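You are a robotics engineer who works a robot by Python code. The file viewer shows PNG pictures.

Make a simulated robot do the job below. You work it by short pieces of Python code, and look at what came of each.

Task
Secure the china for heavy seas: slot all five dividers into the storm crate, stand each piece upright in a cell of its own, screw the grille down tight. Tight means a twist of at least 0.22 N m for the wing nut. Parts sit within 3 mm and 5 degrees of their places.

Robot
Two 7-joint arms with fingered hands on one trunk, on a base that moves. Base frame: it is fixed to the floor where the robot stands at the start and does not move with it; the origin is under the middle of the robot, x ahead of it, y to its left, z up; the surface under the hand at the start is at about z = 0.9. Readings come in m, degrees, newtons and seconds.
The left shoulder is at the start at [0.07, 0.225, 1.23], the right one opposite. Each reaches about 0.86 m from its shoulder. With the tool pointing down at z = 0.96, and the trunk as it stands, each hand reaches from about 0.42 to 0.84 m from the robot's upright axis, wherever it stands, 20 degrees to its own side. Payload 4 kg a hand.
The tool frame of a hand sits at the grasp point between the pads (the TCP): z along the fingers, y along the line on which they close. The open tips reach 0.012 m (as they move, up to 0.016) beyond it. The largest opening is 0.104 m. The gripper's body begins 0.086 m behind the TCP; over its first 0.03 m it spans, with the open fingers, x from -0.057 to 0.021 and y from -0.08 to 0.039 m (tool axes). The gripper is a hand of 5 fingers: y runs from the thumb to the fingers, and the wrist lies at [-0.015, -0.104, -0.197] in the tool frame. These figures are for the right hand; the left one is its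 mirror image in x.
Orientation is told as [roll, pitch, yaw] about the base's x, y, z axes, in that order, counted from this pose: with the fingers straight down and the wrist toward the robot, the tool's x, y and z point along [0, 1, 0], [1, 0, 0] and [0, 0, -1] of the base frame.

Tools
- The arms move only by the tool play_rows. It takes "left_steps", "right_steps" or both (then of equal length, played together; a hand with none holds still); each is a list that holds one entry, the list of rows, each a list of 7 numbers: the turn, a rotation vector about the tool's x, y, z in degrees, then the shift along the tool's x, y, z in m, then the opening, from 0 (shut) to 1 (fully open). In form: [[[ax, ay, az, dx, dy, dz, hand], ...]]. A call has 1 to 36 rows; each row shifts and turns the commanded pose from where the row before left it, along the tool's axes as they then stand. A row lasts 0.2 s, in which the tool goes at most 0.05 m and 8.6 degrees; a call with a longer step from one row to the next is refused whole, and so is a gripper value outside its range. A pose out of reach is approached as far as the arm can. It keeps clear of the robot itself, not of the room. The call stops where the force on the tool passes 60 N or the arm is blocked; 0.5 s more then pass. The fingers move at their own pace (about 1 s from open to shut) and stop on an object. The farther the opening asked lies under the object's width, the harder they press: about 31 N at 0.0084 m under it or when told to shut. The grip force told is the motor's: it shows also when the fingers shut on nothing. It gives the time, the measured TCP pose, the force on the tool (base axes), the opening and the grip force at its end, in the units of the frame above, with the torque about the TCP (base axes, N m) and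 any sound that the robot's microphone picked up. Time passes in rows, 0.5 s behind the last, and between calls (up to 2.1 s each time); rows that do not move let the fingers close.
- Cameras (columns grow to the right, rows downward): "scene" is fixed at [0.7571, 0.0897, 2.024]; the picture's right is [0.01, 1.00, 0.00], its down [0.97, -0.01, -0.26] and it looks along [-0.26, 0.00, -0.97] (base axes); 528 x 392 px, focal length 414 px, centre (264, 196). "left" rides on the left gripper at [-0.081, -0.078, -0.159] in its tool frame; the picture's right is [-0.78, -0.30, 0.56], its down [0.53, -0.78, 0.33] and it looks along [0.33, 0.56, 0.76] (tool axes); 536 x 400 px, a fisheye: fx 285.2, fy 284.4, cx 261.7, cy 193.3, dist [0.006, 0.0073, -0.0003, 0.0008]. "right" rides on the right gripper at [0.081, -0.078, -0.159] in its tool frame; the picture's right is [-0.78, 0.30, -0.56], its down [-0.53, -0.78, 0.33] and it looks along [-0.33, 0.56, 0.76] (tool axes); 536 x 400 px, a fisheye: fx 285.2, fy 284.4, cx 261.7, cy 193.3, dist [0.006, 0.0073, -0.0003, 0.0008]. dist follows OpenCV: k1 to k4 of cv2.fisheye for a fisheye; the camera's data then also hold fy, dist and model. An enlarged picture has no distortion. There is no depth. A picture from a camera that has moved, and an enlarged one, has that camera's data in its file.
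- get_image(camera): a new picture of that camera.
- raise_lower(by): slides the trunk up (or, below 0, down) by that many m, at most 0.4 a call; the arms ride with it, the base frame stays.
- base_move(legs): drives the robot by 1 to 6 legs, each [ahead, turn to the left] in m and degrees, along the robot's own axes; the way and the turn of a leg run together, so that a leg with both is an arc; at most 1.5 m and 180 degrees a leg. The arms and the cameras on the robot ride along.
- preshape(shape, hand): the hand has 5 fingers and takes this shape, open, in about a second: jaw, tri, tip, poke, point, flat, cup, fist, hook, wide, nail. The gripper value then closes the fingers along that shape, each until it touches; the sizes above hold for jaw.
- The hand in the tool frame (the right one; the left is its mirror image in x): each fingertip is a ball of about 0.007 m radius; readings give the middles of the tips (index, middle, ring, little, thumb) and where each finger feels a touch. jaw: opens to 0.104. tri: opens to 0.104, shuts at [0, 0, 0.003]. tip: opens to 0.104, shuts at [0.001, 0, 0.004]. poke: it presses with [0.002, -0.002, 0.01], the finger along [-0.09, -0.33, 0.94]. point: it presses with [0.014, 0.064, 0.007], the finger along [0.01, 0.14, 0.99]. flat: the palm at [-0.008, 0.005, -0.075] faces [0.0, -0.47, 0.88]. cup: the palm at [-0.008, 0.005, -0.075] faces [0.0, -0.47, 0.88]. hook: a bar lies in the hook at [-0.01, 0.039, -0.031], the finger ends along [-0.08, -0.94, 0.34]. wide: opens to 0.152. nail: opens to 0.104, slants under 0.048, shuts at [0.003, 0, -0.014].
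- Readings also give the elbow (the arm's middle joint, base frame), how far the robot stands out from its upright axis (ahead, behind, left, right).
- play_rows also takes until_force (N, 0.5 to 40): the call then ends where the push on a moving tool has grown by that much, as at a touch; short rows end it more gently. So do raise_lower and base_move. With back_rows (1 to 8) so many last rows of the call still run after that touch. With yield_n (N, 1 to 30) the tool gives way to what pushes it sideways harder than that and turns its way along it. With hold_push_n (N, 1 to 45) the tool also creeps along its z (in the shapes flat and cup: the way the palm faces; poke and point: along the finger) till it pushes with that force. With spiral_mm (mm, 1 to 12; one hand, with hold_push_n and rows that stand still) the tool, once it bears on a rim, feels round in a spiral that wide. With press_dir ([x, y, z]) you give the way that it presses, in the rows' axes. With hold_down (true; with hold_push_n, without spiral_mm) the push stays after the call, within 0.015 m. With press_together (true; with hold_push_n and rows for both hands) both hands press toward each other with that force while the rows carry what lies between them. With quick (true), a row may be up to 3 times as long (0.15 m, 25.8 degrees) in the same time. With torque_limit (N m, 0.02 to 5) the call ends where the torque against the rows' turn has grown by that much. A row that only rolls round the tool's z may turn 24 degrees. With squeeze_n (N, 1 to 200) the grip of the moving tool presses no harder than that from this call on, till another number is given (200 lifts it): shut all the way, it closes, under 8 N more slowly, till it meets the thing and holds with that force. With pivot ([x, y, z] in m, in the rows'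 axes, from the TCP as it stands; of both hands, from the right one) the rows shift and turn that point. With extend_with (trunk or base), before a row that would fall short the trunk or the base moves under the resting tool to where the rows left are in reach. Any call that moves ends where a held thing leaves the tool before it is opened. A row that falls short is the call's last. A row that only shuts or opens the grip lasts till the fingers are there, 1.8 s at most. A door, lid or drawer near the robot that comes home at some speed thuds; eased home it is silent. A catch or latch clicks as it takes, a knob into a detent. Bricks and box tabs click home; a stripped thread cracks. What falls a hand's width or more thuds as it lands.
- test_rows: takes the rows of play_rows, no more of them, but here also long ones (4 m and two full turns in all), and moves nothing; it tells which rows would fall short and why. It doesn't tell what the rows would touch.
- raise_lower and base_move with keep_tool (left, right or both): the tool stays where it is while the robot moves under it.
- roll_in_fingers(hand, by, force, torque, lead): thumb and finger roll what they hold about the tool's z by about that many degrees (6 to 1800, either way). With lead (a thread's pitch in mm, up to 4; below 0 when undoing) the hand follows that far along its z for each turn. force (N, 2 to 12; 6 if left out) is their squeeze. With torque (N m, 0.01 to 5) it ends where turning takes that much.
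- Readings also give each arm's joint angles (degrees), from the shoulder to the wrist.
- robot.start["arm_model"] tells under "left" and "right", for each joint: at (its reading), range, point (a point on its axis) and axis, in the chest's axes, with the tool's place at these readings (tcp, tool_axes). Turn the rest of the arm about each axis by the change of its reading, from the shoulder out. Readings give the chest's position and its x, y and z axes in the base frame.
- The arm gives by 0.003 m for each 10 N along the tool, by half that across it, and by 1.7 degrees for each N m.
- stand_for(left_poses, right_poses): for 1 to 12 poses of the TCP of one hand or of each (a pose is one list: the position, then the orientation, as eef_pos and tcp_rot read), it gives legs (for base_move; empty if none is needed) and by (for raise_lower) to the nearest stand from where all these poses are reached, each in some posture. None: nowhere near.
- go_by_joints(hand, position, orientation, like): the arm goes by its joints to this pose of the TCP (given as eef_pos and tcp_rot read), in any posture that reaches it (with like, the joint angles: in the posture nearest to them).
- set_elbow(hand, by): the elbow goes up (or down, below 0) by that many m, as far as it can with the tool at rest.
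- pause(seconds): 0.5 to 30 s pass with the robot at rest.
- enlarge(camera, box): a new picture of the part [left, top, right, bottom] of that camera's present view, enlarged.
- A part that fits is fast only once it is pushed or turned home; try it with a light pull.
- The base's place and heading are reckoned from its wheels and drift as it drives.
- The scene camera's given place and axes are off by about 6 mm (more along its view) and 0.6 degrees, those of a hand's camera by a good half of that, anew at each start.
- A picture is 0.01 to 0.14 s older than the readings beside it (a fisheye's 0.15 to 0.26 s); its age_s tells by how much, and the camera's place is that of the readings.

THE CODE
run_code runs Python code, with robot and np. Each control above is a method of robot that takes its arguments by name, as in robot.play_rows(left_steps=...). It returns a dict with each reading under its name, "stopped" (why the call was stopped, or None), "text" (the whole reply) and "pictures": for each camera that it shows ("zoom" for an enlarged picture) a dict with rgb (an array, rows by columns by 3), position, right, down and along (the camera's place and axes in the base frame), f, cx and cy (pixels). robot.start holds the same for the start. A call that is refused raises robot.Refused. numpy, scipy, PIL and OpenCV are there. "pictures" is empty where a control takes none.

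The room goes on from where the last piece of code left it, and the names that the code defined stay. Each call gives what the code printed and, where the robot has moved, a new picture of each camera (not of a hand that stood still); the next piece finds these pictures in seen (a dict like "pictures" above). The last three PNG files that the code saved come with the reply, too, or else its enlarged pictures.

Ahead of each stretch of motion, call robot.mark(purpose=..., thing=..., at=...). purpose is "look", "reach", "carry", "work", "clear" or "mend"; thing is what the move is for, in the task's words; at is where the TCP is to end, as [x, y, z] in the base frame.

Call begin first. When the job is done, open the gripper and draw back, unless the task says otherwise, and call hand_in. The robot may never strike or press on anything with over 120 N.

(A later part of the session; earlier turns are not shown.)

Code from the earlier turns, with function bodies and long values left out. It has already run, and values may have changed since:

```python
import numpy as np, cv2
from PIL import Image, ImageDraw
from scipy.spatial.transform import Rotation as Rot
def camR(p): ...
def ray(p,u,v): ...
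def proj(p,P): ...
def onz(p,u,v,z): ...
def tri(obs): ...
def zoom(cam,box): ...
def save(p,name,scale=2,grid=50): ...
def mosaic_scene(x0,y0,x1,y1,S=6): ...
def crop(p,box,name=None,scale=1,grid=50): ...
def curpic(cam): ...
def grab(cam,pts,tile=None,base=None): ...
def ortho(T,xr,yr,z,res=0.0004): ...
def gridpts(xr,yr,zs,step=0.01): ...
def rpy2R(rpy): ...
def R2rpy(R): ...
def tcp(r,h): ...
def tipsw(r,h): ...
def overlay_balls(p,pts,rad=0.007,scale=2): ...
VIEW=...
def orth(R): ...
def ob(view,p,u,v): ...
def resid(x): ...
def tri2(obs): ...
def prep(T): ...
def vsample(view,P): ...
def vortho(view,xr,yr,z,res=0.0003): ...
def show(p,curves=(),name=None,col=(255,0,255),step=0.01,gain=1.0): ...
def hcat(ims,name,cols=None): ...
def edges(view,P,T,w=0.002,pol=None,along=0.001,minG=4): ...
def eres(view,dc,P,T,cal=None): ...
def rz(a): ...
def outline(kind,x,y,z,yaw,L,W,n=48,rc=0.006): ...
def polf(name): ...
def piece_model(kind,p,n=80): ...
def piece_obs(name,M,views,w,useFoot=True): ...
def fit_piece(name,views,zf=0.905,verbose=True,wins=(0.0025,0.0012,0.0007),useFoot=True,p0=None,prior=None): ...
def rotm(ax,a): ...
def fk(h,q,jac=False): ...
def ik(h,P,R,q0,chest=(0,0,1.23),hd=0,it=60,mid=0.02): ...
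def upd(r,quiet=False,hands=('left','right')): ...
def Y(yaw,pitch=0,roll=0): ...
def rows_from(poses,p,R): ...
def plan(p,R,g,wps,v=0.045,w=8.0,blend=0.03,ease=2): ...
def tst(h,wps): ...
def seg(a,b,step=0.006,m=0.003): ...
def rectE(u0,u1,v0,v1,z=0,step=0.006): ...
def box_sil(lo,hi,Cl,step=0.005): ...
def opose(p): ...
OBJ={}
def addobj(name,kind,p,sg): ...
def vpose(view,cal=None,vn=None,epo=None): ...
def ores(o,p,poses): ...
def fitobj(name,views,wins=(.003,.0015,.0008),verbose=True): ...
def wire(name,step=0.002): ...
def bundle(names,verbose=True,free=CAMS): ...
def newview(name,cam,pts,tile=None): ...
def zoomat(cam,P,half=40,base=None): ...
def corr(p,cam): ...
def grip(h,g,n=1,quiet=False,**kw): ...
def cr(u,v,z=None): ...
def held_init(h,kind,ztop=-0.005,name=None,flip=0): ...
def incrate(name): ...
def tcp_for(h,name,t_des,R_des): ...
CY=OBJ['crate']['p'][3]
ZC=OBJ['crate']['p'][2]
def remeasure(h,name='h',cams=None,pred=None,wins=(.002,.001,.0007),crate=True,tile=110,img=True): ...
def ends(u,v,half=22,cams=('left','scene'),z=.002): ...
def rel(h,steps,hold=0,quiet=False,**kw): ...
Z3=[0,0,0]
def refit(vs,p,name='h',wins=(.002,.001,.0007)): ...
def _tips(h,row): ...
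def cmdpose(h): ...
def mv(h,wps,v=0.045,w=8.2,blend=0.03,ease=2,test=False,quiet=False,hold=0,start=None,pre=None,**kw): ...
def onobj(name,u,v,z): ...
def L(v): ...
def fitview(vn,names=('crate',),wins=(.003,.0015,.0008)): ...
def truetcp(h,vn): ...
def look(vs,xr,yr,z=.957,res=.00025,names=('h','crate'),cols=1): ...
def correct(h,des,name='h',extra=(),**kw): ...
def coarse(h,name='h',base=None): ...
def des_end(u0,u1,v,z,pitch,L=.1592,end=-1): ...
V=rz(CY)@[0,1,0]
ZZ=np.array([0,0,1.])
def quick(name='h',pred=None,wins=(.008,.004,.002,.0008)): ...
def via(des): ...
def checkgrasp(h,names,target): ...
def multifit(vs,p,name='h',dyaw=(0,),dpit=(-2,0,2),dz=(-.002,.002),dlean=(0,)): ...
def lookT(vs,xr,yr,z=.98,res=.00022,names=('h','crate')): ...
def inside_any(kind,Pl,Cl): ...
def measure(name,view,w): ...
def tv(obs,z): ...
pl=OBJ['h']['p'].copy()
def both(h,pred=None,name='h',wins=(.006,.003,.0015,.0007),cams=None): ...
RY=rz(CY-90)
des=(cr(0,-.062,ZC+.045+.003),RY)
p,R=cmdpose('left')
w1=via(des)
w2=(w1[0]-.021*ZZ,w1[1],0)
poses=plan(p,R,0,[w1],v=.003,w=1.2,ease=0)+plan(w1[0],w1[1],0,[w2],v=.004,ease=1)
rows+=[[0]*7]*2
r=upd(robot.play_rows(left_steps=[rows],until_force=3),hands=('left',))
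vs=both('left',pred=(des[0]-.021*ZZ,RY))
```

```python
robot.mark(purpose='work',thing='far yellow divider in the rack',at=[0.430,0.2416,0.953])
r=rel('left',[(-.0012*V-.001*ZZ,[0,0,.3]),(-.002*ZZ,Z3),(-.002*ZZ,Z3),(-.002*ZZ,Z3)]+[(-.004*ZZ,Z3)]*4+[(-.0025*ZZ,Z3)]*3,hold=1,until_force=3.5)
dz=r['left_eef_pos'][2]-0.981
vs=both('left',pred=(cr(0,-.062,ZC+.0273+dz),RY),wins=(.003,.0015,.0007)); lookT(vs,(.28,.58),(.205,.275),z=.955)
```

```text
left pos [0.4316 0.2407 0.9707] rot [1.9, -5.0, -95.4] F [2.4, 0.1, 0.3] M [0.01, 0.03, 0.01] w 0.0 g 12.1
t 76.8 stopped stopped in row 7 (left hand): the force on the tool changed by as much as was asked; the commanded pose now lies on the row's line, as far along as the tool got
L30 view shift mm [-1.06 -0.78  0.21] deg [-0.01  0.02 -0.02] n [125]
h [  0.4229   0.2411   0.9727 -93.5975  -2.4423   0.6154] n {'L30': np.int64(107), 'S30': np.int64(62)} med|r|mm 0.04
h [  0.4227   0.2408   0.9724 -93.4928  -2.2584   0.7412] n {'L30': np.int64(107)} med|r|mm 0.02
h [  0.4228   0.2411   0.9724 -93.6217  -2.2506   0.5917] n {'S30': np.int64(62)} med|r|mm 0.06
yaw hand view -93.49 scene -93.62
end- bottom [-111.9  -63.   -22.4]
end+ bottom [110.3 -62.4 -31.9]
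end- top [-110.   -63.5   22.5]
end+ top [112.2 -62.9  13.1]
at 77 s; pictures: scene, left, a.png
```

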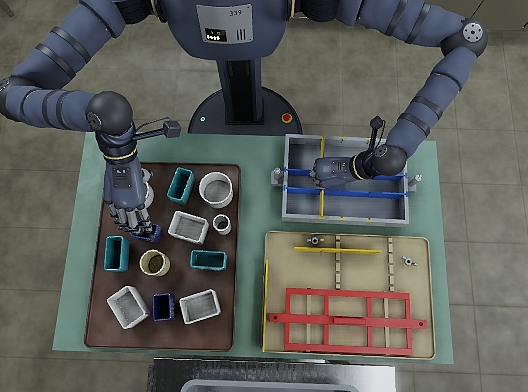

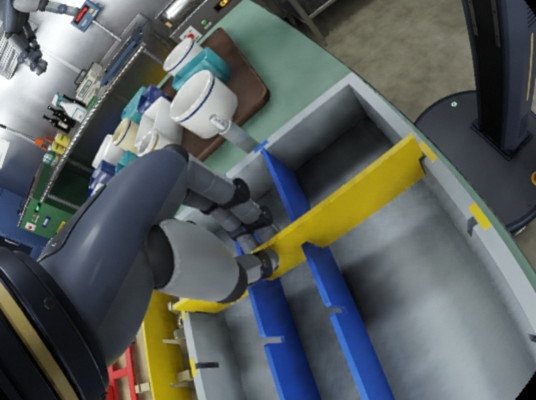

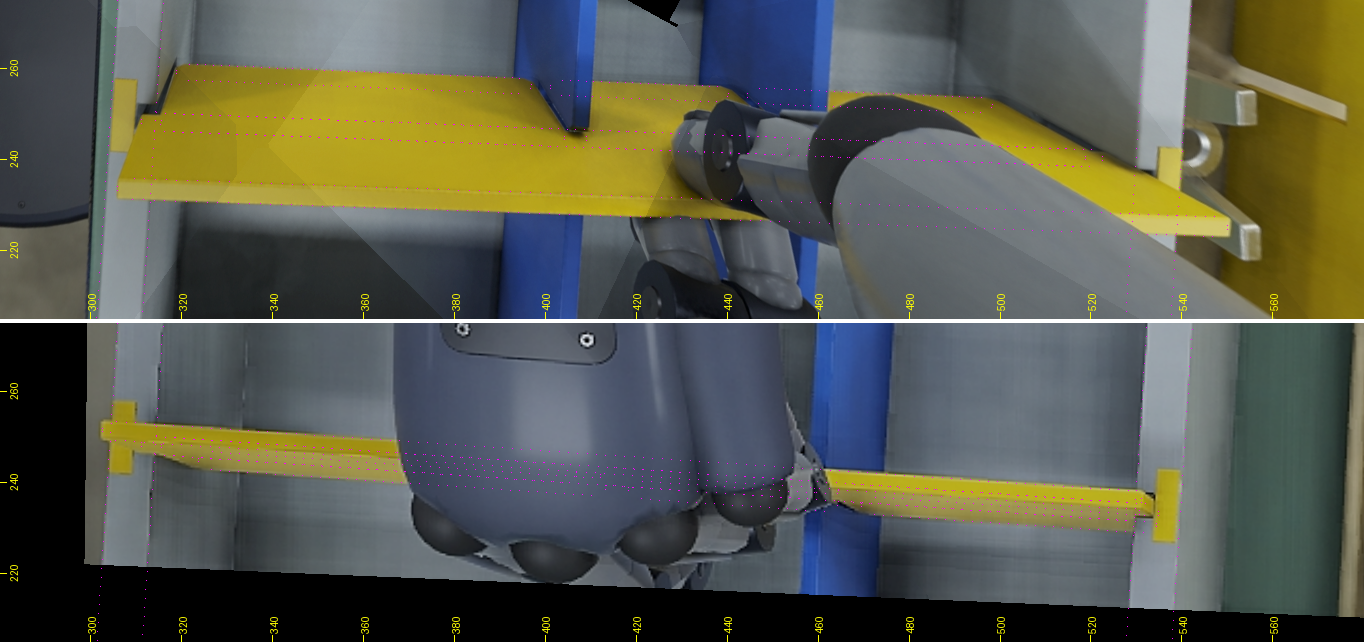

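```python
r=rel('left',[(.0005*V-.0003*ZZ,list(-V*.7))]*3+[(-.0015*ZZ-.0002*V,Z3)]*2+[(-.004*ZZ,Z3)]*3+[(-.002*ZZ,Z3)]*3,hold=1,until_force=5)
dz=r['left_eef_pos'][2]-0.981
vs=both('left',pred=(cr(0,-.062,ZC+max(0,.0273+dz)),RY),wins=(.004,.002,.0007)); lookT(vs,(.28,.58),(.205,.275),z=.955)
```

```text
left pos [0.4296 0.2427 0.9695] rot [3.6, -4.7, -95.7] F [-0.6, -0.5, -0.9] M [0.0, 0.0, -0.02] w 0.0 g 12.1
t 78.4 stopped stopped in row 5 (left hand): the force on the tool changed by as much as was asked; the commanded pose now lies on the row's line, as far along as the tool got
L31 view shift mm [-0.64 -0.3  -0.37] deg [-0.01  0.09  0.02] n [126]
h [  0.4218   0.2432   0.9709 -93.7893   0.5945  -1.0847] n {'L31': np.int64(98), 'S31': np.int64(70)} med|r|mm 0.03
h [  0.4217   0.2429   0.9706 -93.7158   0.7152  -0.9734] n {'L31': np.int64(98)} med|r|mm 0.02
h [  0.4219   0.2432   0.9706 -93.7928   0.7095  -1.0924] n {'S31': np.int64(70)} med|r|mm 0.05
yaw hand view -93.72 scene -93.79
end- bottom [-110.8  -62.   -30.1]
end+ bottom [111.6 -62.1 -27.8]
end- top [-111.3  -61.1   14.9]
end+ top [111.1 -61.3  17.2]
at 78 s; pictures: scene, a.png
```

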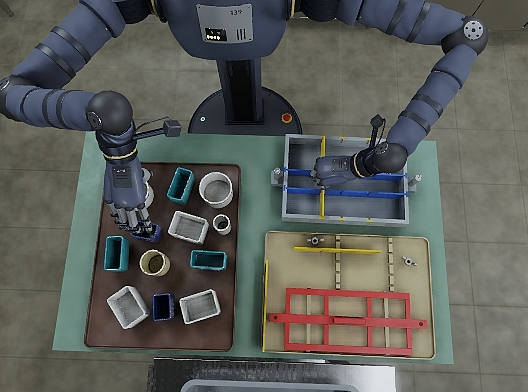

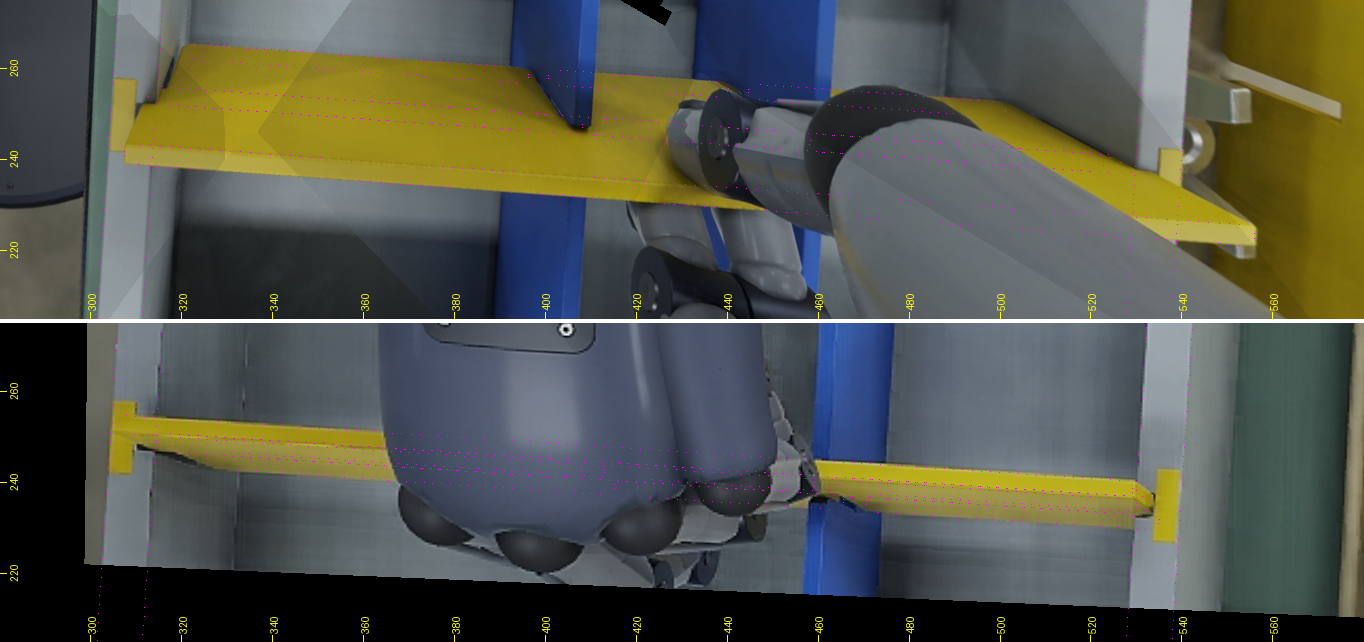

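```python
r=rel('left',[(-.004*ZZ-.0003*V,list(V*.3))]*2+[(-.004*ZZ,Z3)]+[(-.002*ZZ,Z3)]*4,hold=1,until_force=5)
vs=both('left',pred=(cr(0,-.062,ZC),RY),wins=(.003,.0015,.0007)); lookT(vs,(.28,.58),(.205,.275),z=.955)
```

```text
left pos [0.4306 0.2418 0.9529] rot [3.1, -4.9, -95.7] F [-1.5, -0.5, 1.2] M [-0.01, 0.02, -0.06] w 0.0003 g 12.1
t 80.7 stopped stopped in row 8 (left hand): the force on the tool changed by as much as was asked; the commanded pose now lies on the row's line, as far along as the tool got
L32 view shift mm [-1.54 -0.79  0.36] deg [-0.04  0.05  0.01] n [121]
h [  0.4222   0.2426   0.9548 -93.6797   0.0771  -0.5651] n {'L32': np.int64(87), 'S32': np.int64(68)} med|r|mm 0.04
h [  0.4221   0.2426   0.9547 -93.6522   0.1266  -0.5633] n {'L32': np.int64(88)} med|r|mm 0.02
h [  0.4231   0.2426   0.9547 -93.6666   0.1265  -0.4903] n {'S32': np.int64(66)} med|r|mm 0.06
yaw hand view -93.65 scene -93.67
end- bottom [-110.9  -62.3  -45.3]
end+ bottom [111.5 -62.  -44.9]
end- top [-110.9  -61.8   -0.3]
end+ top [111.5 -61.5   0.1]
at 81 s; pictures: scene, left, a.png
```

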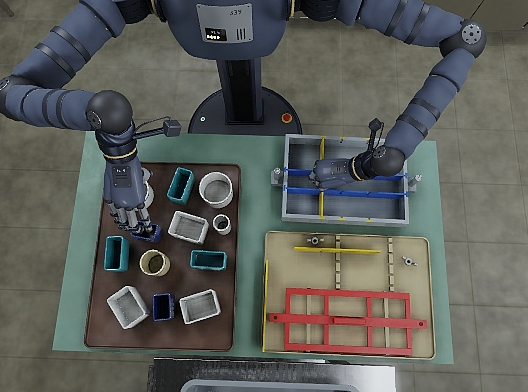

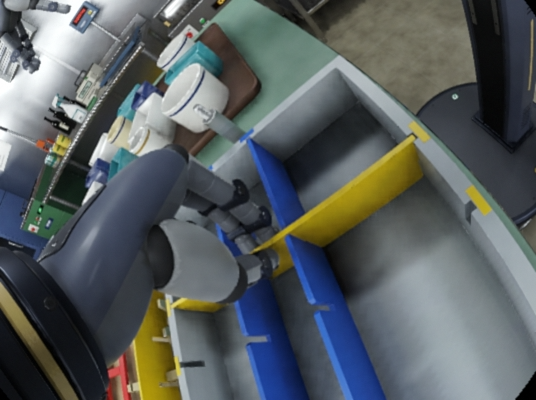

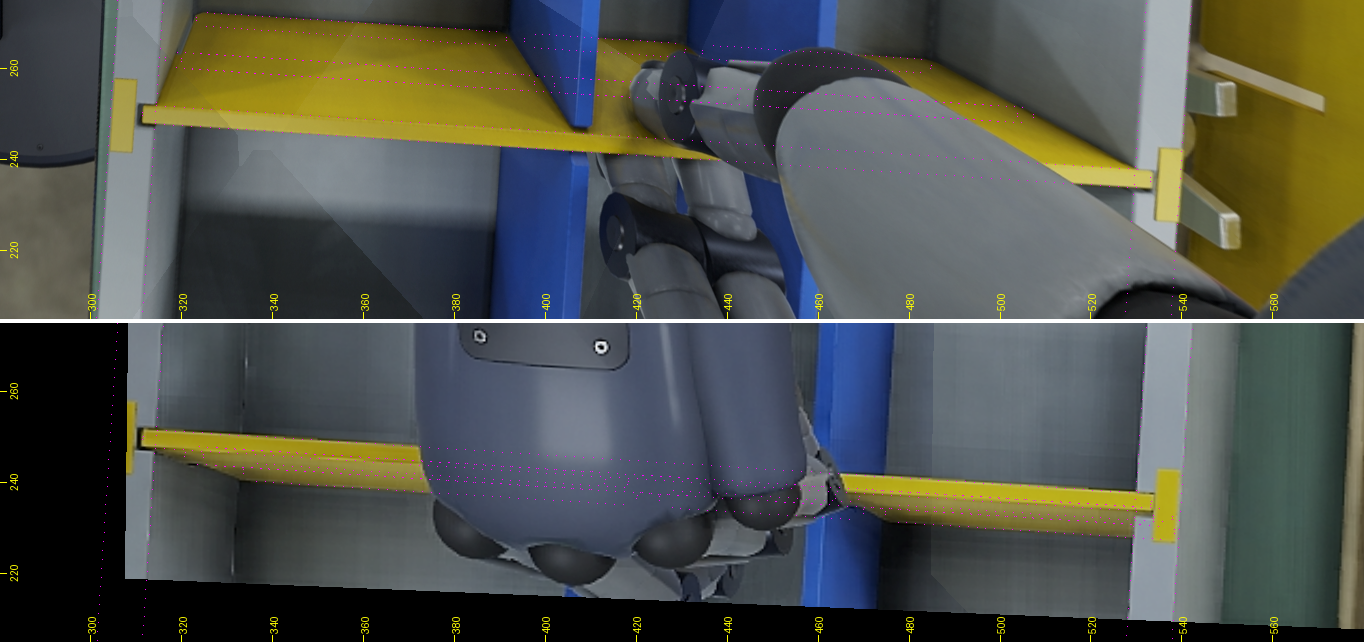

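```python
OBJ['Y2']=dict(OBJ['h']); OBJ['Y2']['obs']={}
p,R=cmdpose('left')
robot.mark(purpose='clear',thing='far yellow divider in the rack',at=L(p+[0,0,.035]))
r=mv('left',[(p+[0,0,.035],R,.11)],v=.025,ease=1,pre=.11,start=(p,R))
g=onobj('y1t',-.0012,.007,.9455); by=OBJ['y1t']['p'][3]-180
robot.mark(purpose='reach',thing='near yellow divider in the rack',at=L(g))
r=mv('left',[(np.r_[g[0]-.008,g[1],.99],Y(by-3),.11),(g+[0,0,.02],Y(by),.11)],blend=.02,hold=1)
vn=checkgrasp('left',('grille0',),'y1t')
Image.fromarray(np.array(zoomat('left',np.array(r['left_eef_pos']),60)['rgb']).astype(np.uint8)).save('a.png')
```

```text
left pos [0.4303 0.2444 0.9871] rot [3.1, -4.9, -95.5] F [-0.8, 0.8, 0.5] M [-0.02, -0.02, 0.03] w 0.0102 g 0.0
t 82.5 stopped None
  err mm [-0.4  2.2  0. ] chest [0.0007, 0.0003, 1.233] meanF None
left pos [0.6199 0.2661 0.9649] rot [-0.1, 0.3, -3.3] F [-0.8, 0.5, -0.5] M [-0.01, 0.0, -0.02] w 0.0102 g 0.1
t 85.7 stopped None
  err mm [ 0.4  0.4 -0.6] chest [0.0013, -0.0001, 1.2299] meanF None
L33 view shift mm [-1.85 -0.58  1.65] deg [-0.07  0.07 -0.1 ] n [287, 96]
true tcp [0.618  0.2652 0.9664] [-0.1736  0.3615 -3.4009]
tips in part frame [[-12.7, 16.5, 13.0], [-12.5, -0.2, 12.7], [14.7, 7.7, 13.6]]
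at 86 s; pictures: scene, left, a.png
```

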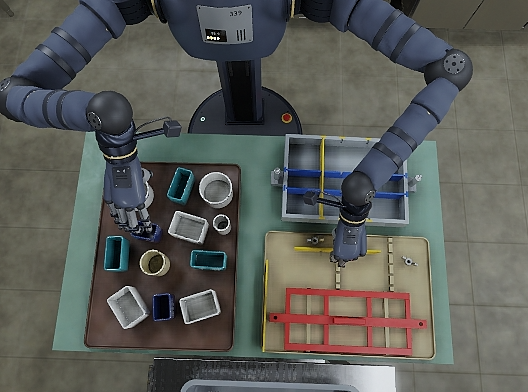

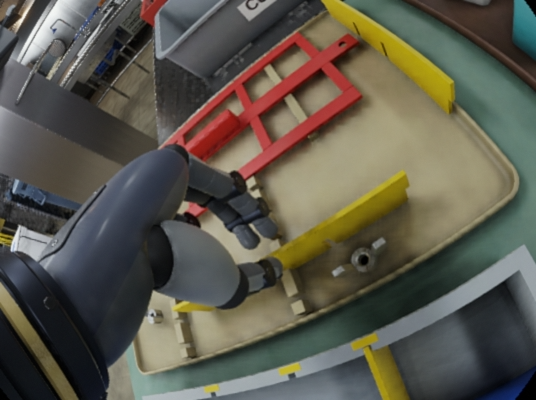

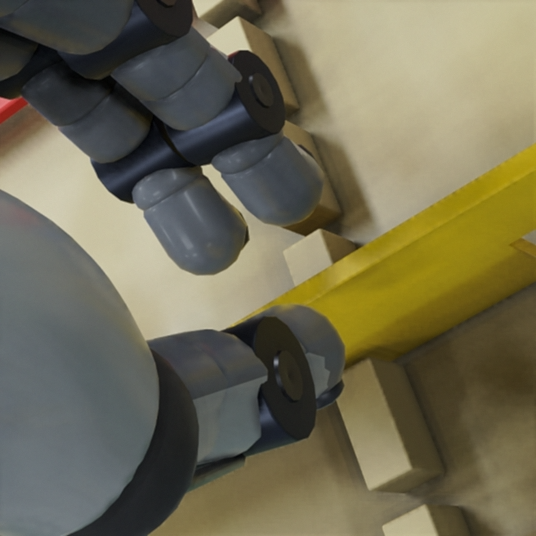

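```python
r=rel('left',[(-.005*ZZ+[.0006,0,0],Z3)]+[(-.005*ZZ,Z3)]*3+[(-.0015*ZZ,Z3)],until_force=3)
assert r['stopped'] is None
r=grip('left',0); print(r['left_fingertips'],r['left_touch'])
p,R=cmdpose('left')
Qh=rz(CY+90)@rpy2R([0,-4.5,0]); tg=cr(.008,.062,1.002)
robot.mark(purpose='carry',thing='near yellow divider in the rack',at=L(cr(.008,.062,.952)))
wps=[(np.r_[p[:2],1.015],R,0),(cr(.06,.05,1.015),Qh,0),(cr(.011,.062,1.012),Qh,0),(tg,Qh,0)]
mv('left',wps,v=.03,w=7,blend=.018,start=(p,R),test=True)
r=mv('left',wps,v=.03,w=7,blend=.018,start=(p,R),hold=5)
print(r['left_fingertips'],r['left_touch'],r['left_joint angles'])
addobj('h','yellow',[0]*6,[.01,.01,.01,10,10,15])
vs=both('left',pred=(cr(0,.062,1.005),RY),wins=(.008,.004,.002,.001,.0007)); lookT(vs,(.28,.58),(.33,.40))
```

```text
left pos [0.6199 0.2672 0.9442] rot [-0.1, 0.2, -3.4] F [0.8, -0.4, -0.8] M [-0.01, -0.01, -0.02] w 0.0102 g 0.0
t 87.2 stopped None
left pos [0.6194 0.2673 0.9441] rot [-0.1, 0.2, -3.4] F [-0.1, -1.0, 0.4] M [0.01, 0.0, -0.02] w 0.0002 g 11.7
t 88.1 stopped None
[[-0.0092, 0.007, 0.0039], [0.0087, 0.0079, 0.0037], [0.025, -0.0072, -0.0562], [0.0357, -0.0079, -0.063], [-0.0004, -0.0075, 0.0034]] [[-0.0083, 0.0026, 0.004], [0.0091, 0.0019, 0.0044], None, None, [0.0003, -0.0015, 0.0028]]
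20 every row is in reach
left pos [0.4388 0.3659 1.0012] rot [0.0, -4.6, 86.0] F [0.8, -0.1, 0.5] M [0.0, 0.02, 0.02] w 0.0002 g 12.2
t 93.3 stopped None
  err mm [ 0.8  0.3 -0.8] chest [-0.0, 0.0009, 1.2341] meanF [0.12, -0.27, -0.49]
[[-0.0079, 0.0068, 0.0039], [0.0087, 0.0079, 0.0037], [0.0252, -0.0037, -0.0656], [0.0369, -0.0058, -0.0702], [-0.001, -0.0057, 0.0032]] [[-0.0086, 0.0018, 0.0044], [0.0092, 0.0015, 0.0048], None, None, [-0.0008, -0.0015, 0.0028]] [105.2, 58.9, -116.8, 121.4, 66.9, -109.3, 146.0]
L34 view shift mm [-0.97 -0.54 -0.34] deg [-0.01  0.01 -0.03] n [123]
h [  0.4301   0.3667   1.0081 -92.313    0.8597   1.8108] n {'L34': np.int64(114), 'S34': np.int64(69)} med|r|mm 0.04
h [  0.4301   0.3667   1.0081 -92.3203   0.8679   1.7368] n {'L34': np.int64(113)} med|r|mm 0.03
h [  0.4301   0.3667   1.0081 -92.3668   0.8783   1.9432] n {'S34': np.int64(70)} med|r|mm 0.04
yaw hand view -92.32 scene -92.37
end- bottom [-110.4   61.3    6.6]
end+ bottom [111.9  66.8   9.9]
end- top [-111.1   59.9   51.5]
end+ top [111.2  65.4  54.9]
at 93 s; pictures: scene, left, a.png
```

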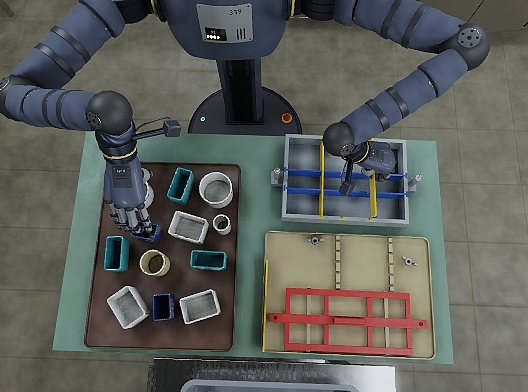

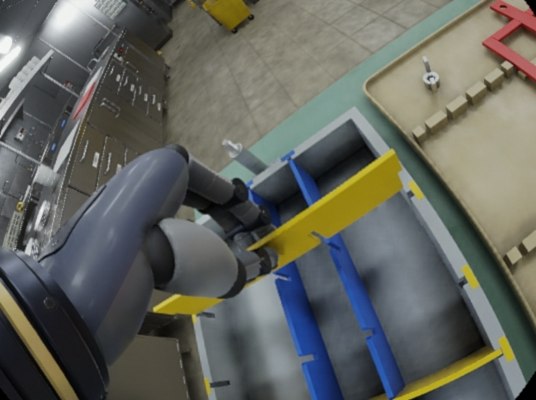

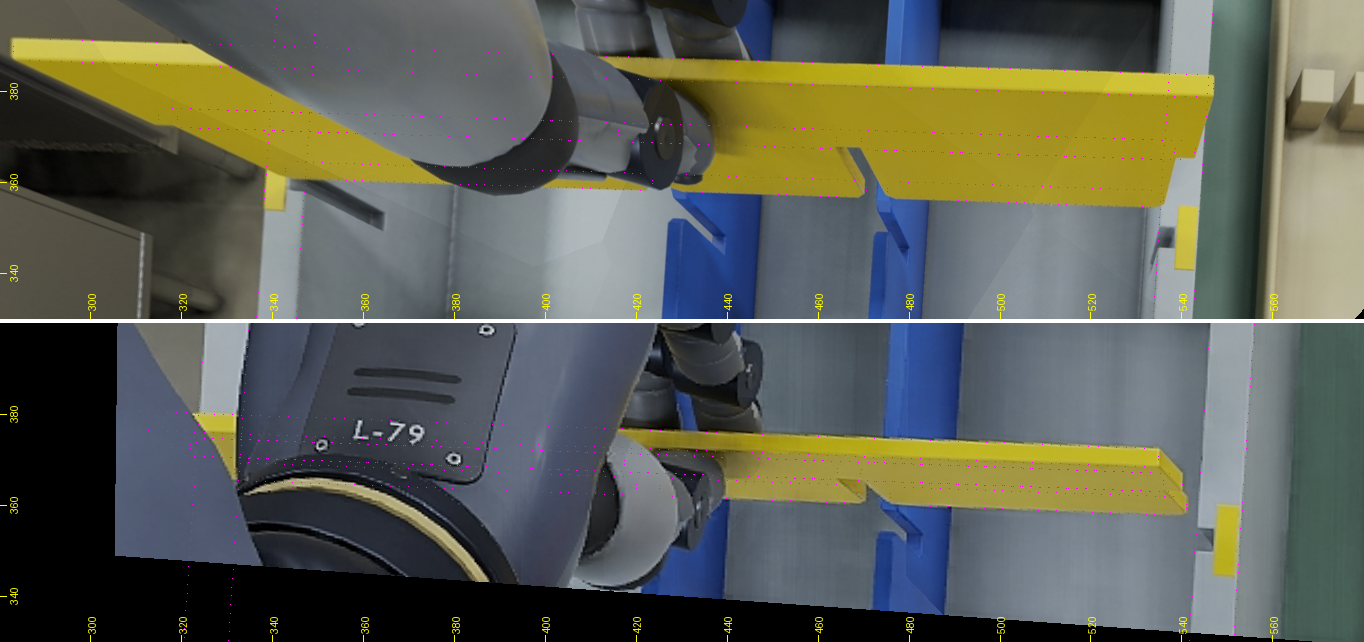

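```python
def lower_yellow(h,vslot,zt=.003):
    des=(cr(0,vslot,ZC+.045+.003),RY)
    t,Ro=opose(OBJ['h']['p']); p,R=cmdpose(h); D=des[1]@Ro.T; w1=(np.array(des[0])+D@(p-t),D@R,0); dz=.003+.0225-zt
    poses=plan(p,R,0,[w1],v=.003,w=1.2,ease=0)+plan(w1[0],w1[1],0,[(w1[0]-dz*ZZ,w1[1],0)],v=.004,ease=1)
    rows=rows_from(poses,p,R); rows+=[[0]*7]*2
    r=upd(robot.play_rows(**{h+'_steps':[rows]},until_force=3),hands=(h,)); return r,(des[0]-dz*ZZ,RY)
def tabs():
    t,R=opose(OBJ['h']['p']); tc,Rc=opose(OBJ['crate']['p'])
    for e in (-1,1): print('tab',e,(Rc.T@(t+R@[0,e*.1112,-.0225]-tc)*1000).round(1))
r,pred=lower_yellow('left',.062)
vs=both('left',pred=pred); tabs(); lookT(vs,(.28,.58),(.33,.40),z=.96)
```

```text
left pos [0.4392 0.3644 0.9741] rot [0.6, -2.9, 84.8] F [-0.2, 0.1, -1.2] M [0.02, 0.01, -0.01] w 0.0002 g 11.9
t 95.9 stopped None
L35 view shift mm [-1.51 -0.28  0.53] deg [-0.    0.02  0.  ] n [129]
h [  0.4302   0.3651   0.9805 -94.1399   0.2578   0.0058] n {'L35': np.int64(102), 'S35': np.int64(60)} med|r|mm 0.04
h [  0.4303   0.3654   0.98   -94.0109   0.0153  -0.11  ] n {'L35': np.int64(102)} med|r|mm 0.02
h [  0.4301   0.3652   0.98   -94.0917   0.0369   0.002 ] n {'S35': np.int64(60)} med|r|mm 0.05
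yaw hand view -94.01 scene -94.09
end- bottom [-110.7   61.8  -19.9]
end+ bottom [111.7  60.3 -18.9]
end- top [-110.9   61.8   25.1]
end+ top [111.5  60.3  26.1]
tab -1 [-110.8   61.8    2.6]
tab 1 [111.6  60.3   3.6]
at 96 s; pictures: scene, left, a.png
```

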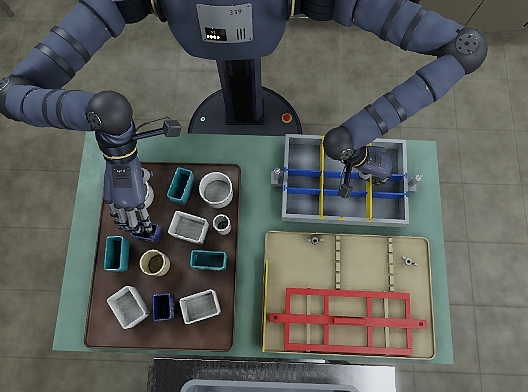

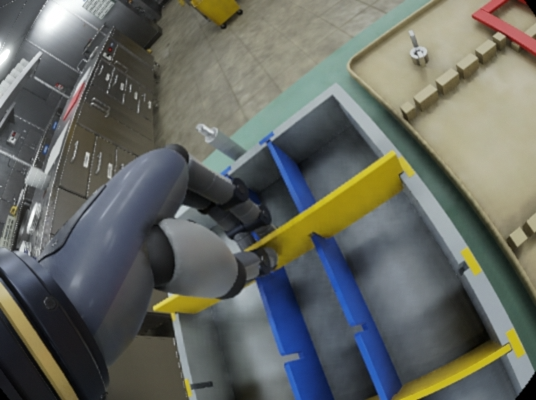

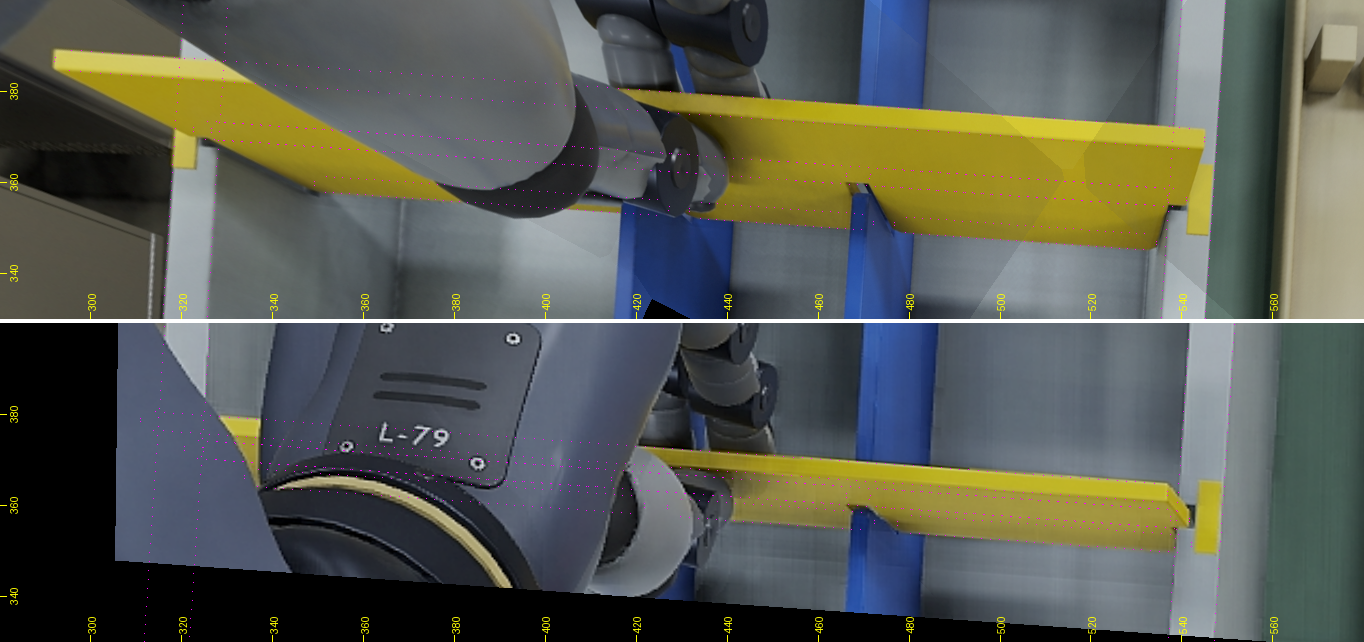

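```python
robot.mark(purpose='work',thing='near yellow divider in the rack',at=[0.439,0.365,0.948])
r=rel('left',[(-.0018*ZZ+.0002*V,Z3)]*2+[(.0003*V-.0007*ZZ,[0,0,.1])]*4+[(-.002*ZZ,Z3)]+[(-.004*ZZ-.0001*V,Z3)]*4+[(-.002*ZZ,Z3)]*3,hold=1,until_force=5)
dz=r['left_eef_pos'][2]-0.9741
vs=both('left',pred=(cr(0,.062,ZC+max(0,.0256+dz)),RY),wins=(.004,.002,.0007)); tabs(); lookT(vs,(.28,.58),(.33,.40),z=.955)
```

```text
left pos [0.4369 0.3645 0.9496] rot [0.6, -2.9, 85.2] F [-0.1, 0.6, 1.8] M [0.01, 0.01, 0.02] w 0.0002 g 12.3
t 99.3 stopped stopped in row 14 (left hand): the force on the tool changed by as much as was asked; the commanded pose now lies on the row's line, as far along as the tool got
L36 view shift mm [-0.54 -0.49 -0.51] deg [-0.   -0.01 -0.01] n [119]
h [  0.4298   0.3664   0.9548 -93.8117   0.0102  -0.0581] n {'L36': np.int64(91), 'S36': np.int64(49)} med|r|mm 0.04
h [  0.4298   0.3667   0.9545 -93.7592  -0.0894  -0.1917] n {'L36': np.int64(92)} med|r|mm 0.04
h [  0.4312   0.3663   0.9545 -93.7651  -0.0897  -0.0063] n {'S36': np.int64(50)} med|r|mm 0.06
yaw hand view -93.76 scene -93.77
end- bottom [-111.4   62.4  -45.1]
end+ bottom [111.   62.2 -45.1]
end- top [-111.4   62.5   -0.1]
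end+ top [111.   62.2  -0.1]
tab -1 [-111.4   62.4  -22.6]
tab 1 [111.   62.2 -22.6]
at 99 s; pictures: scene, left, a.png
```

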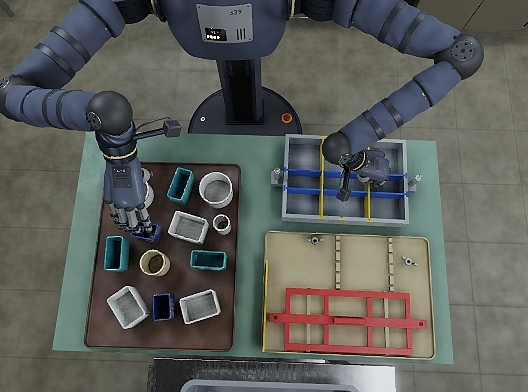

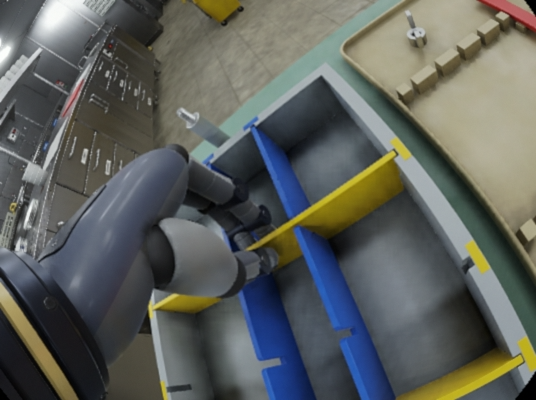

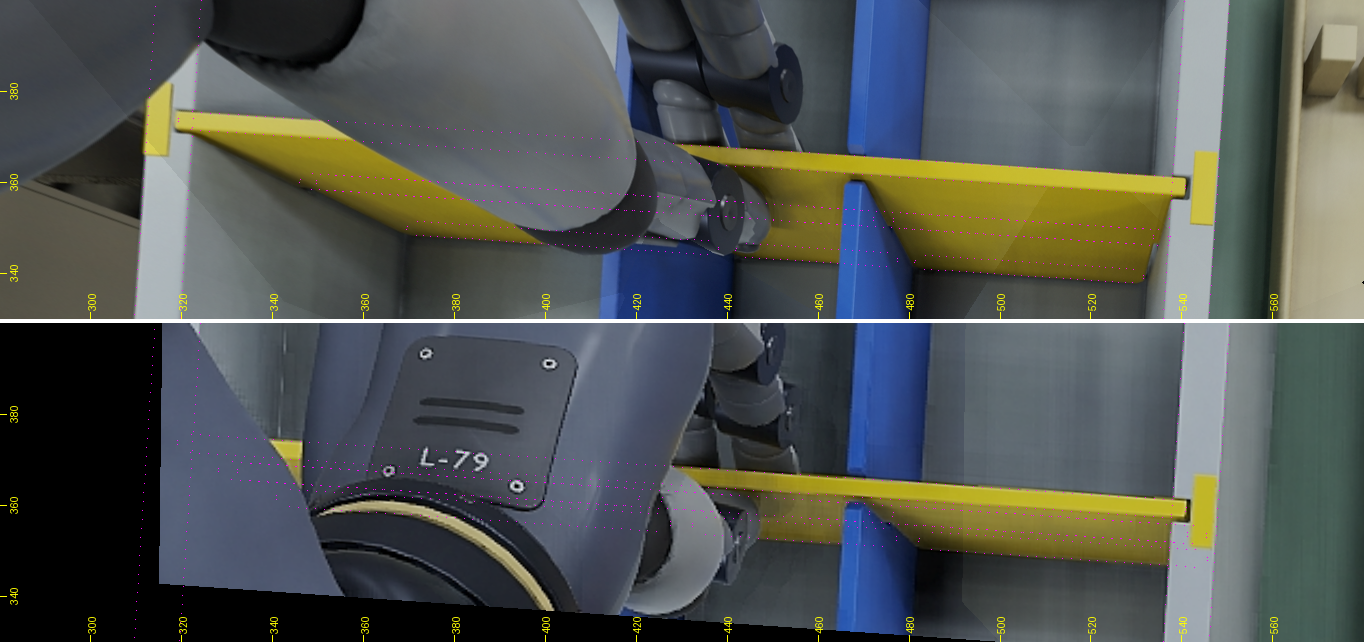

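```python
OBJ['Y1']=dict(OBJ['h']); OBJ['Y1']['obs']={}
def tst(h,wps):
    p,R=cmdpose(h); r=robot.test_rows(**{h+'_steps':[rows_from(wps,p,R)]}); print(r['text'].split('\n')[0]); return r
y3=OBJ['y3t']['p']; print(y3)
def leanR(yaw,phi): return Y(yaw)@Rot.from_euler('y',phi,degrees=True).as_matrix()
p,R=cmdpose('left')
for phi in (22,25,28):
    Q=leanR(y3[3],phi); g=onobj('y3t',0,.014,.9493-.011); g=g-Q[:,2]*.003
    print(phi,g,Q[:,2],R2rpy(Q))
    Qc=leanR(CY-90,phi)
    tst('left',[(p+[0,0,.05],R,.11),([.58,.25,1.02],Y(-5),.11),(g+[-.02,0,.05],Q,.11),(g+[0,0,.02],Q,.11),(g,Q,.11),(g+[0,0,.065],Q,0),(cr(.014,-.01,1.01),Qc,0),(cr(.014,-.01,.945),Qc,0)])
```

```text
[  0.7543   0.0843   0.9493 -93.0682   0.0054  -0.0049]
22 [0.7672 0.0836 0.9411] [ 0.3741 -0.0201 -0.9272] [ 22.       0.     -93.0682]
left hand would fall short: row 4, 5, 6 (row 4: the arm is stretched; short by 0.012 m and 0.0 degrees; another posture of the arm reaches the last pose; with extend_with the robot looks for a place from which the rows are in reach)
25 [0.767  0.0836 0.941 ] [ 0.422  -0.0226 -0.9063] [ 25.       0.     -93.0682]
every row is in reach
28 [0.7669 0.0836 0.9409] [ 0.4688 -0.0251 -0.8829] [ 28.       0.     -93.0682]
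every row is in reach
at 99 s; pictures: scene
```

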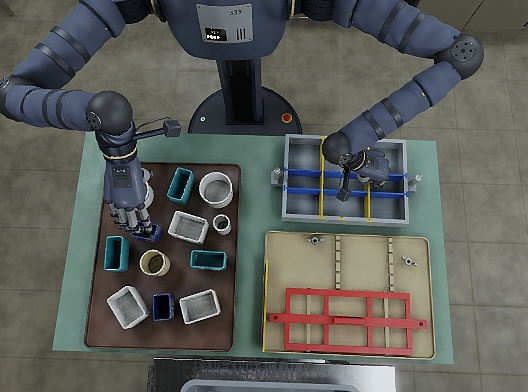

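```python
p,R=cmdpose('left')
robot.mark(purpose='clear',thing='near yellow divider in the rack',at=L(p+[0,0,.035]))
r=mv('left',[(p+[0,0,.035],R,.12)],v=.025,ease=1,pre=.12,start=(p,R))
Q3=leanR(y3[3],28); g3=onobj('y3t',0,.0155,.9493-.0115)-Q3[:,2]*.003+[0,-.0008,0]
robot.mark(purpose='reach',thing='loose yellow divider',at=L(g3))
wps=[(np.array([.58,.26,1.02]),Y(-5),.12),(g3+[-.03,.005,.06],leanR(y3[3]+6,26),.12),(g3+[-.008,0,.028],Q3,.12)]
mv('left',wps,blend=.03,test=True)
r=mv('left',wps,blend=.03,hold=1)
vn=checkgrasp('left',('grille0',),'y3t')
Image.fromarray(np.array(zoomat('left',np.array(r['left_eef_pos']),60)['rgb']).astype(np.uint8)).save('a.png')
```

```text
left pos [0.4378 0.3658 0.984 ] rot [0.5, -2.9, 85.2] F [-0.4, -0.2, -0.2] M [0.01, 0.0, -0.02] w 0.0107 g 0.1
t 101.3 stopped None
  err mm [ 0.3 -0.1  0.6] chest [-0.0, 0.0008, 1.2337] meanF None
25 every row is in reach
left pos [0.7611 0.0808 0.9679] rot [28.2, 0.2, -93.0] F [-0.7, 0.0, -1.2] M [0.0, 0.0, 0.0] w 0.0107 g 0.0
t 107.1 stopped None
  err mm [ 0.7 -1.9 -0.5] chest [-0.0001, -0.0008, 1.2369] meanF None
L37 view shift mm [-2.81  0.69 -0.94] deg [-0.01  0.07  0.01] n [186, 98]
true tcp [0.7582 0.0815 0.9668] [ 28.131    0.1906 -92.9896]
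tips in part frame [[16.3, -0.0, 9.9], [16.5, 13.5, 18.3], [-11.1, 5.5, 14.1]]
at 107 s; pictures: scene, left, a.png
```

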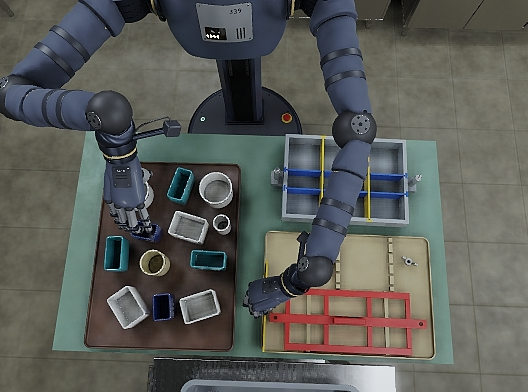

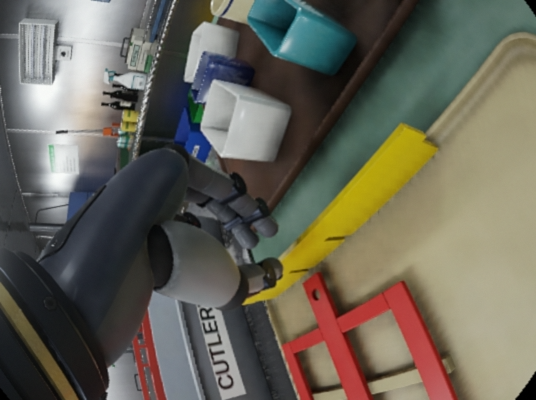

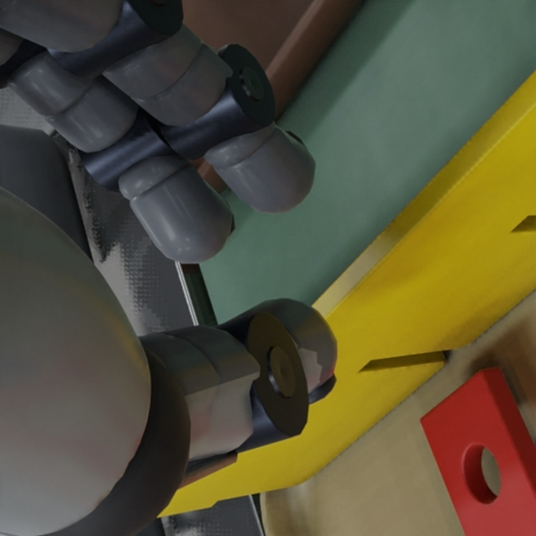

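```python
t3,R3=opose(OBJ['y3t']['p']); u3,v3=R3[:,0],R3[:,1]
r=rel('left',[(-.0026*u3+.003*v3-.004*ZZ,Z3),(.003*v3-.005*ZZ,Z3),(.003*v3-.005*ZZ,Z3),(-.005*ZZ,Z3),(-.004*ZZ,Z3),(-.0025*ZZ,Z3)],until_force=2.5)
vn=checkgrasp('left',('grille0',),'y3t')
Image.fromarray(np.array(zoomat('left',np.array(r['left_eef_pos']),60)['rgb']).astype(np.uint8)).save('a.png')
```

```text
left pos [0.7696 0.084  0.9422] rot [28.2, 0.2, -93.0] F [-0.6, -0.7, 0.5] M [0.03, -0.04, 0.0] w 0.0107 g 0.1
t 108.8 stopped None
L38 view shift mm [-1.5   0.42 -0.86] deg [-0.01  0.02  0.  ] n [159, 74]
true tcp [0.7681 0.0844 0.9413] [ 28.1757   0.1897 -92.9958]
tips in part frame [[12.9, 9.7, -15.6], [13.1, 23.2, -7.2], [-14.5, 15.2, -11.4]]
at 109 s; pictures: scene, left, a.png
```

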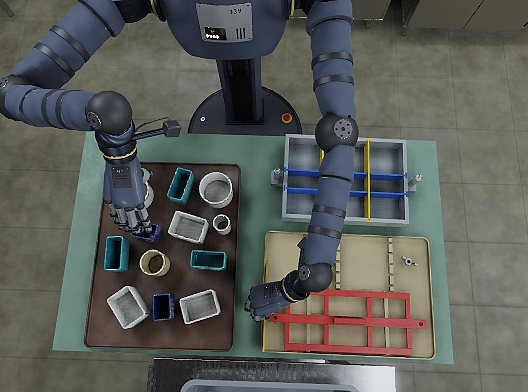

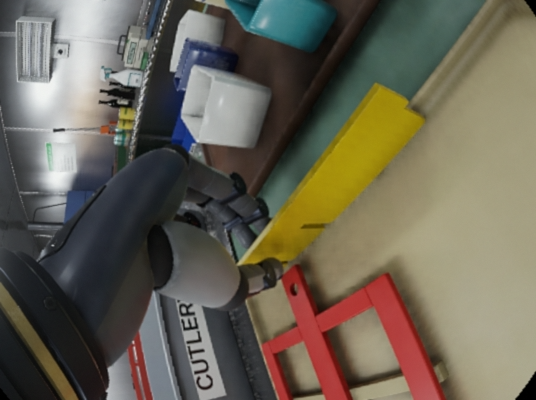

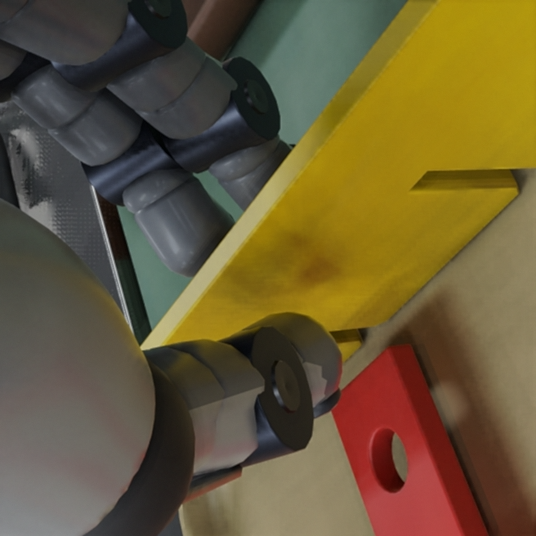

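```python
r=grip('left',0); print(r['left_fingertips'],r['left_touch'])
p,R=cmdpose('left')
Qh=leanR(CY-90,28)@Rot.from_euler('x',-4,degrees=True).as_matrix(); print(Qh[:,2],rz(CY-90)@rpy2R([0,-4,0])[:,2])
tg=cr(.0155,-.010,1.002)+[.0005,0,0]
robot.mark(purpose='carry',thing='loose yellow divider',at=L(tg-.055*ZZ))
wps=[(p+[0,0,.02],R,0),(p+[-.025,.01,.08],R,0),(cr(.04,-.018,1.02),Qh,0),(tg,Qh,0)]
mv('left',wps,v=.035,blend=.02,start=(p,R),test=True)
```

```text
left pos [0.7708 0.0848 0.943 ] rot [28.2, 0.2, -93.0] F [-0.1, 0.1, 0.6] M [0.01, -0.03, -0.01] w 0.0 g 11.8
t 109.8 stopped None
[[-0.0081, 0.0051, 0.0035], [0.0089, 0.007, 0.0031], [0.025, -0.0064, -0.056], [0.0361, -0.0077, -0.062], [-0.0007, -0.0081, 0.0036]] [[-0.0084, -0.0004, 0.0043], [0.0094, 0.0021, 0.0046], None, None, [-0.0013, -0.0016, 0.0047]]
[ 0.4628 -0.1002 -0.8808] [-0.0046 -0.0696 -0.9976]
15 every row is in reach
at 110 s; pictures: scene, left
```

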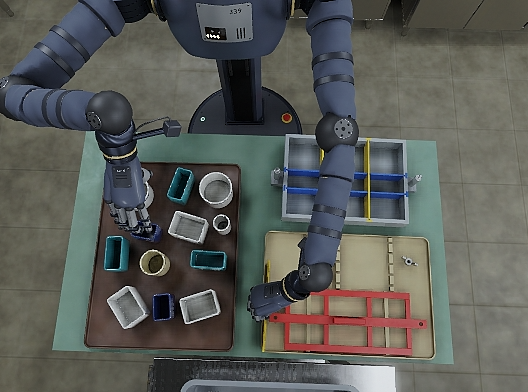

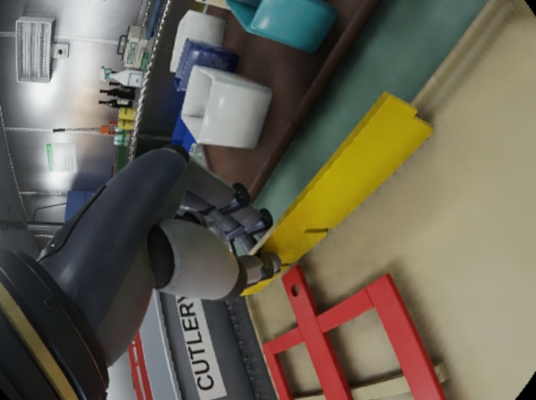

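```python
r=mv('left',wps,v=.035,blend=.02,start=(p,R),hold=5)
print(r['left_fingertips'],r['left_touch'],r['left_joint angles'])
addobj('h','yellow',[0]*6,[.01,.01,.01,10,10,15])
vs=both('left',pred=(cr(0,-.010,1.010),RY),wins=(.008,.004,.002,.001,.0007)); lookT(vs,(.28,.58),(.25,.34))
```

```text
left pos [0.4414 0.293  1.0016] rot [27.9, -3.5, -95.6] F [-0.5, -0.1, -1.2] M [0.01, 0.0, 0.02] w 0.0 g 11.8
t 114.0 stopped None
  err mm [ 0.2 -0.2 -0.4] chest [-0.0003, 0.0012, 1.2322] meanF [0.36, 0.21, -0.65]
[[-0.0082, 0.006, 0.0052], [0.0089, 0.007, 0.0031], [0.0246, -0.0054, -0.0651], [0.0368, -0.0057, -0.0706], [0.0001, -0.0075, 0.0033]] [[-0.008, 0.0011, 0.0041], [0.0085, 0.0019, 0.0023], None, None, [-0.0015, -0.0021, 0.0039]] [75.2, 88.2, -85.6, 118.4, 121.6, -45.1, -91.9]
L39 view shift mm [-1.25 -0.57  0.44] deg [-0.01  0.03 -0.04] n [135]
h [  0.4244   0.2941   1.0088 -97.109    2.5165   2.1168] n {'L39': np.int64(77), 'S39': np.int64(68)} med|r|mm 0.04
h [  0.4244   0.2963   1.0111 -97.8034   1.3444   0.8915] n {'L39': np.int64(77)} med|r|mm 0.03
h [  0.4251   0.2937   1.0111 -97.1468   2.8306   2.1761] n {'S39': np.int64(69)} med|r|mm 0.05
yaw hand view -97.80 scene -97.15
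end- bottom [-108.7   -2.3    5.8]
end+ bottom [113.  -15.7  16.8]
end- top [-111.    -3.9   50.7]
end+ top [110.7 -17.3  61.7]
at 114 s; pictures: scene, left, a.png
```

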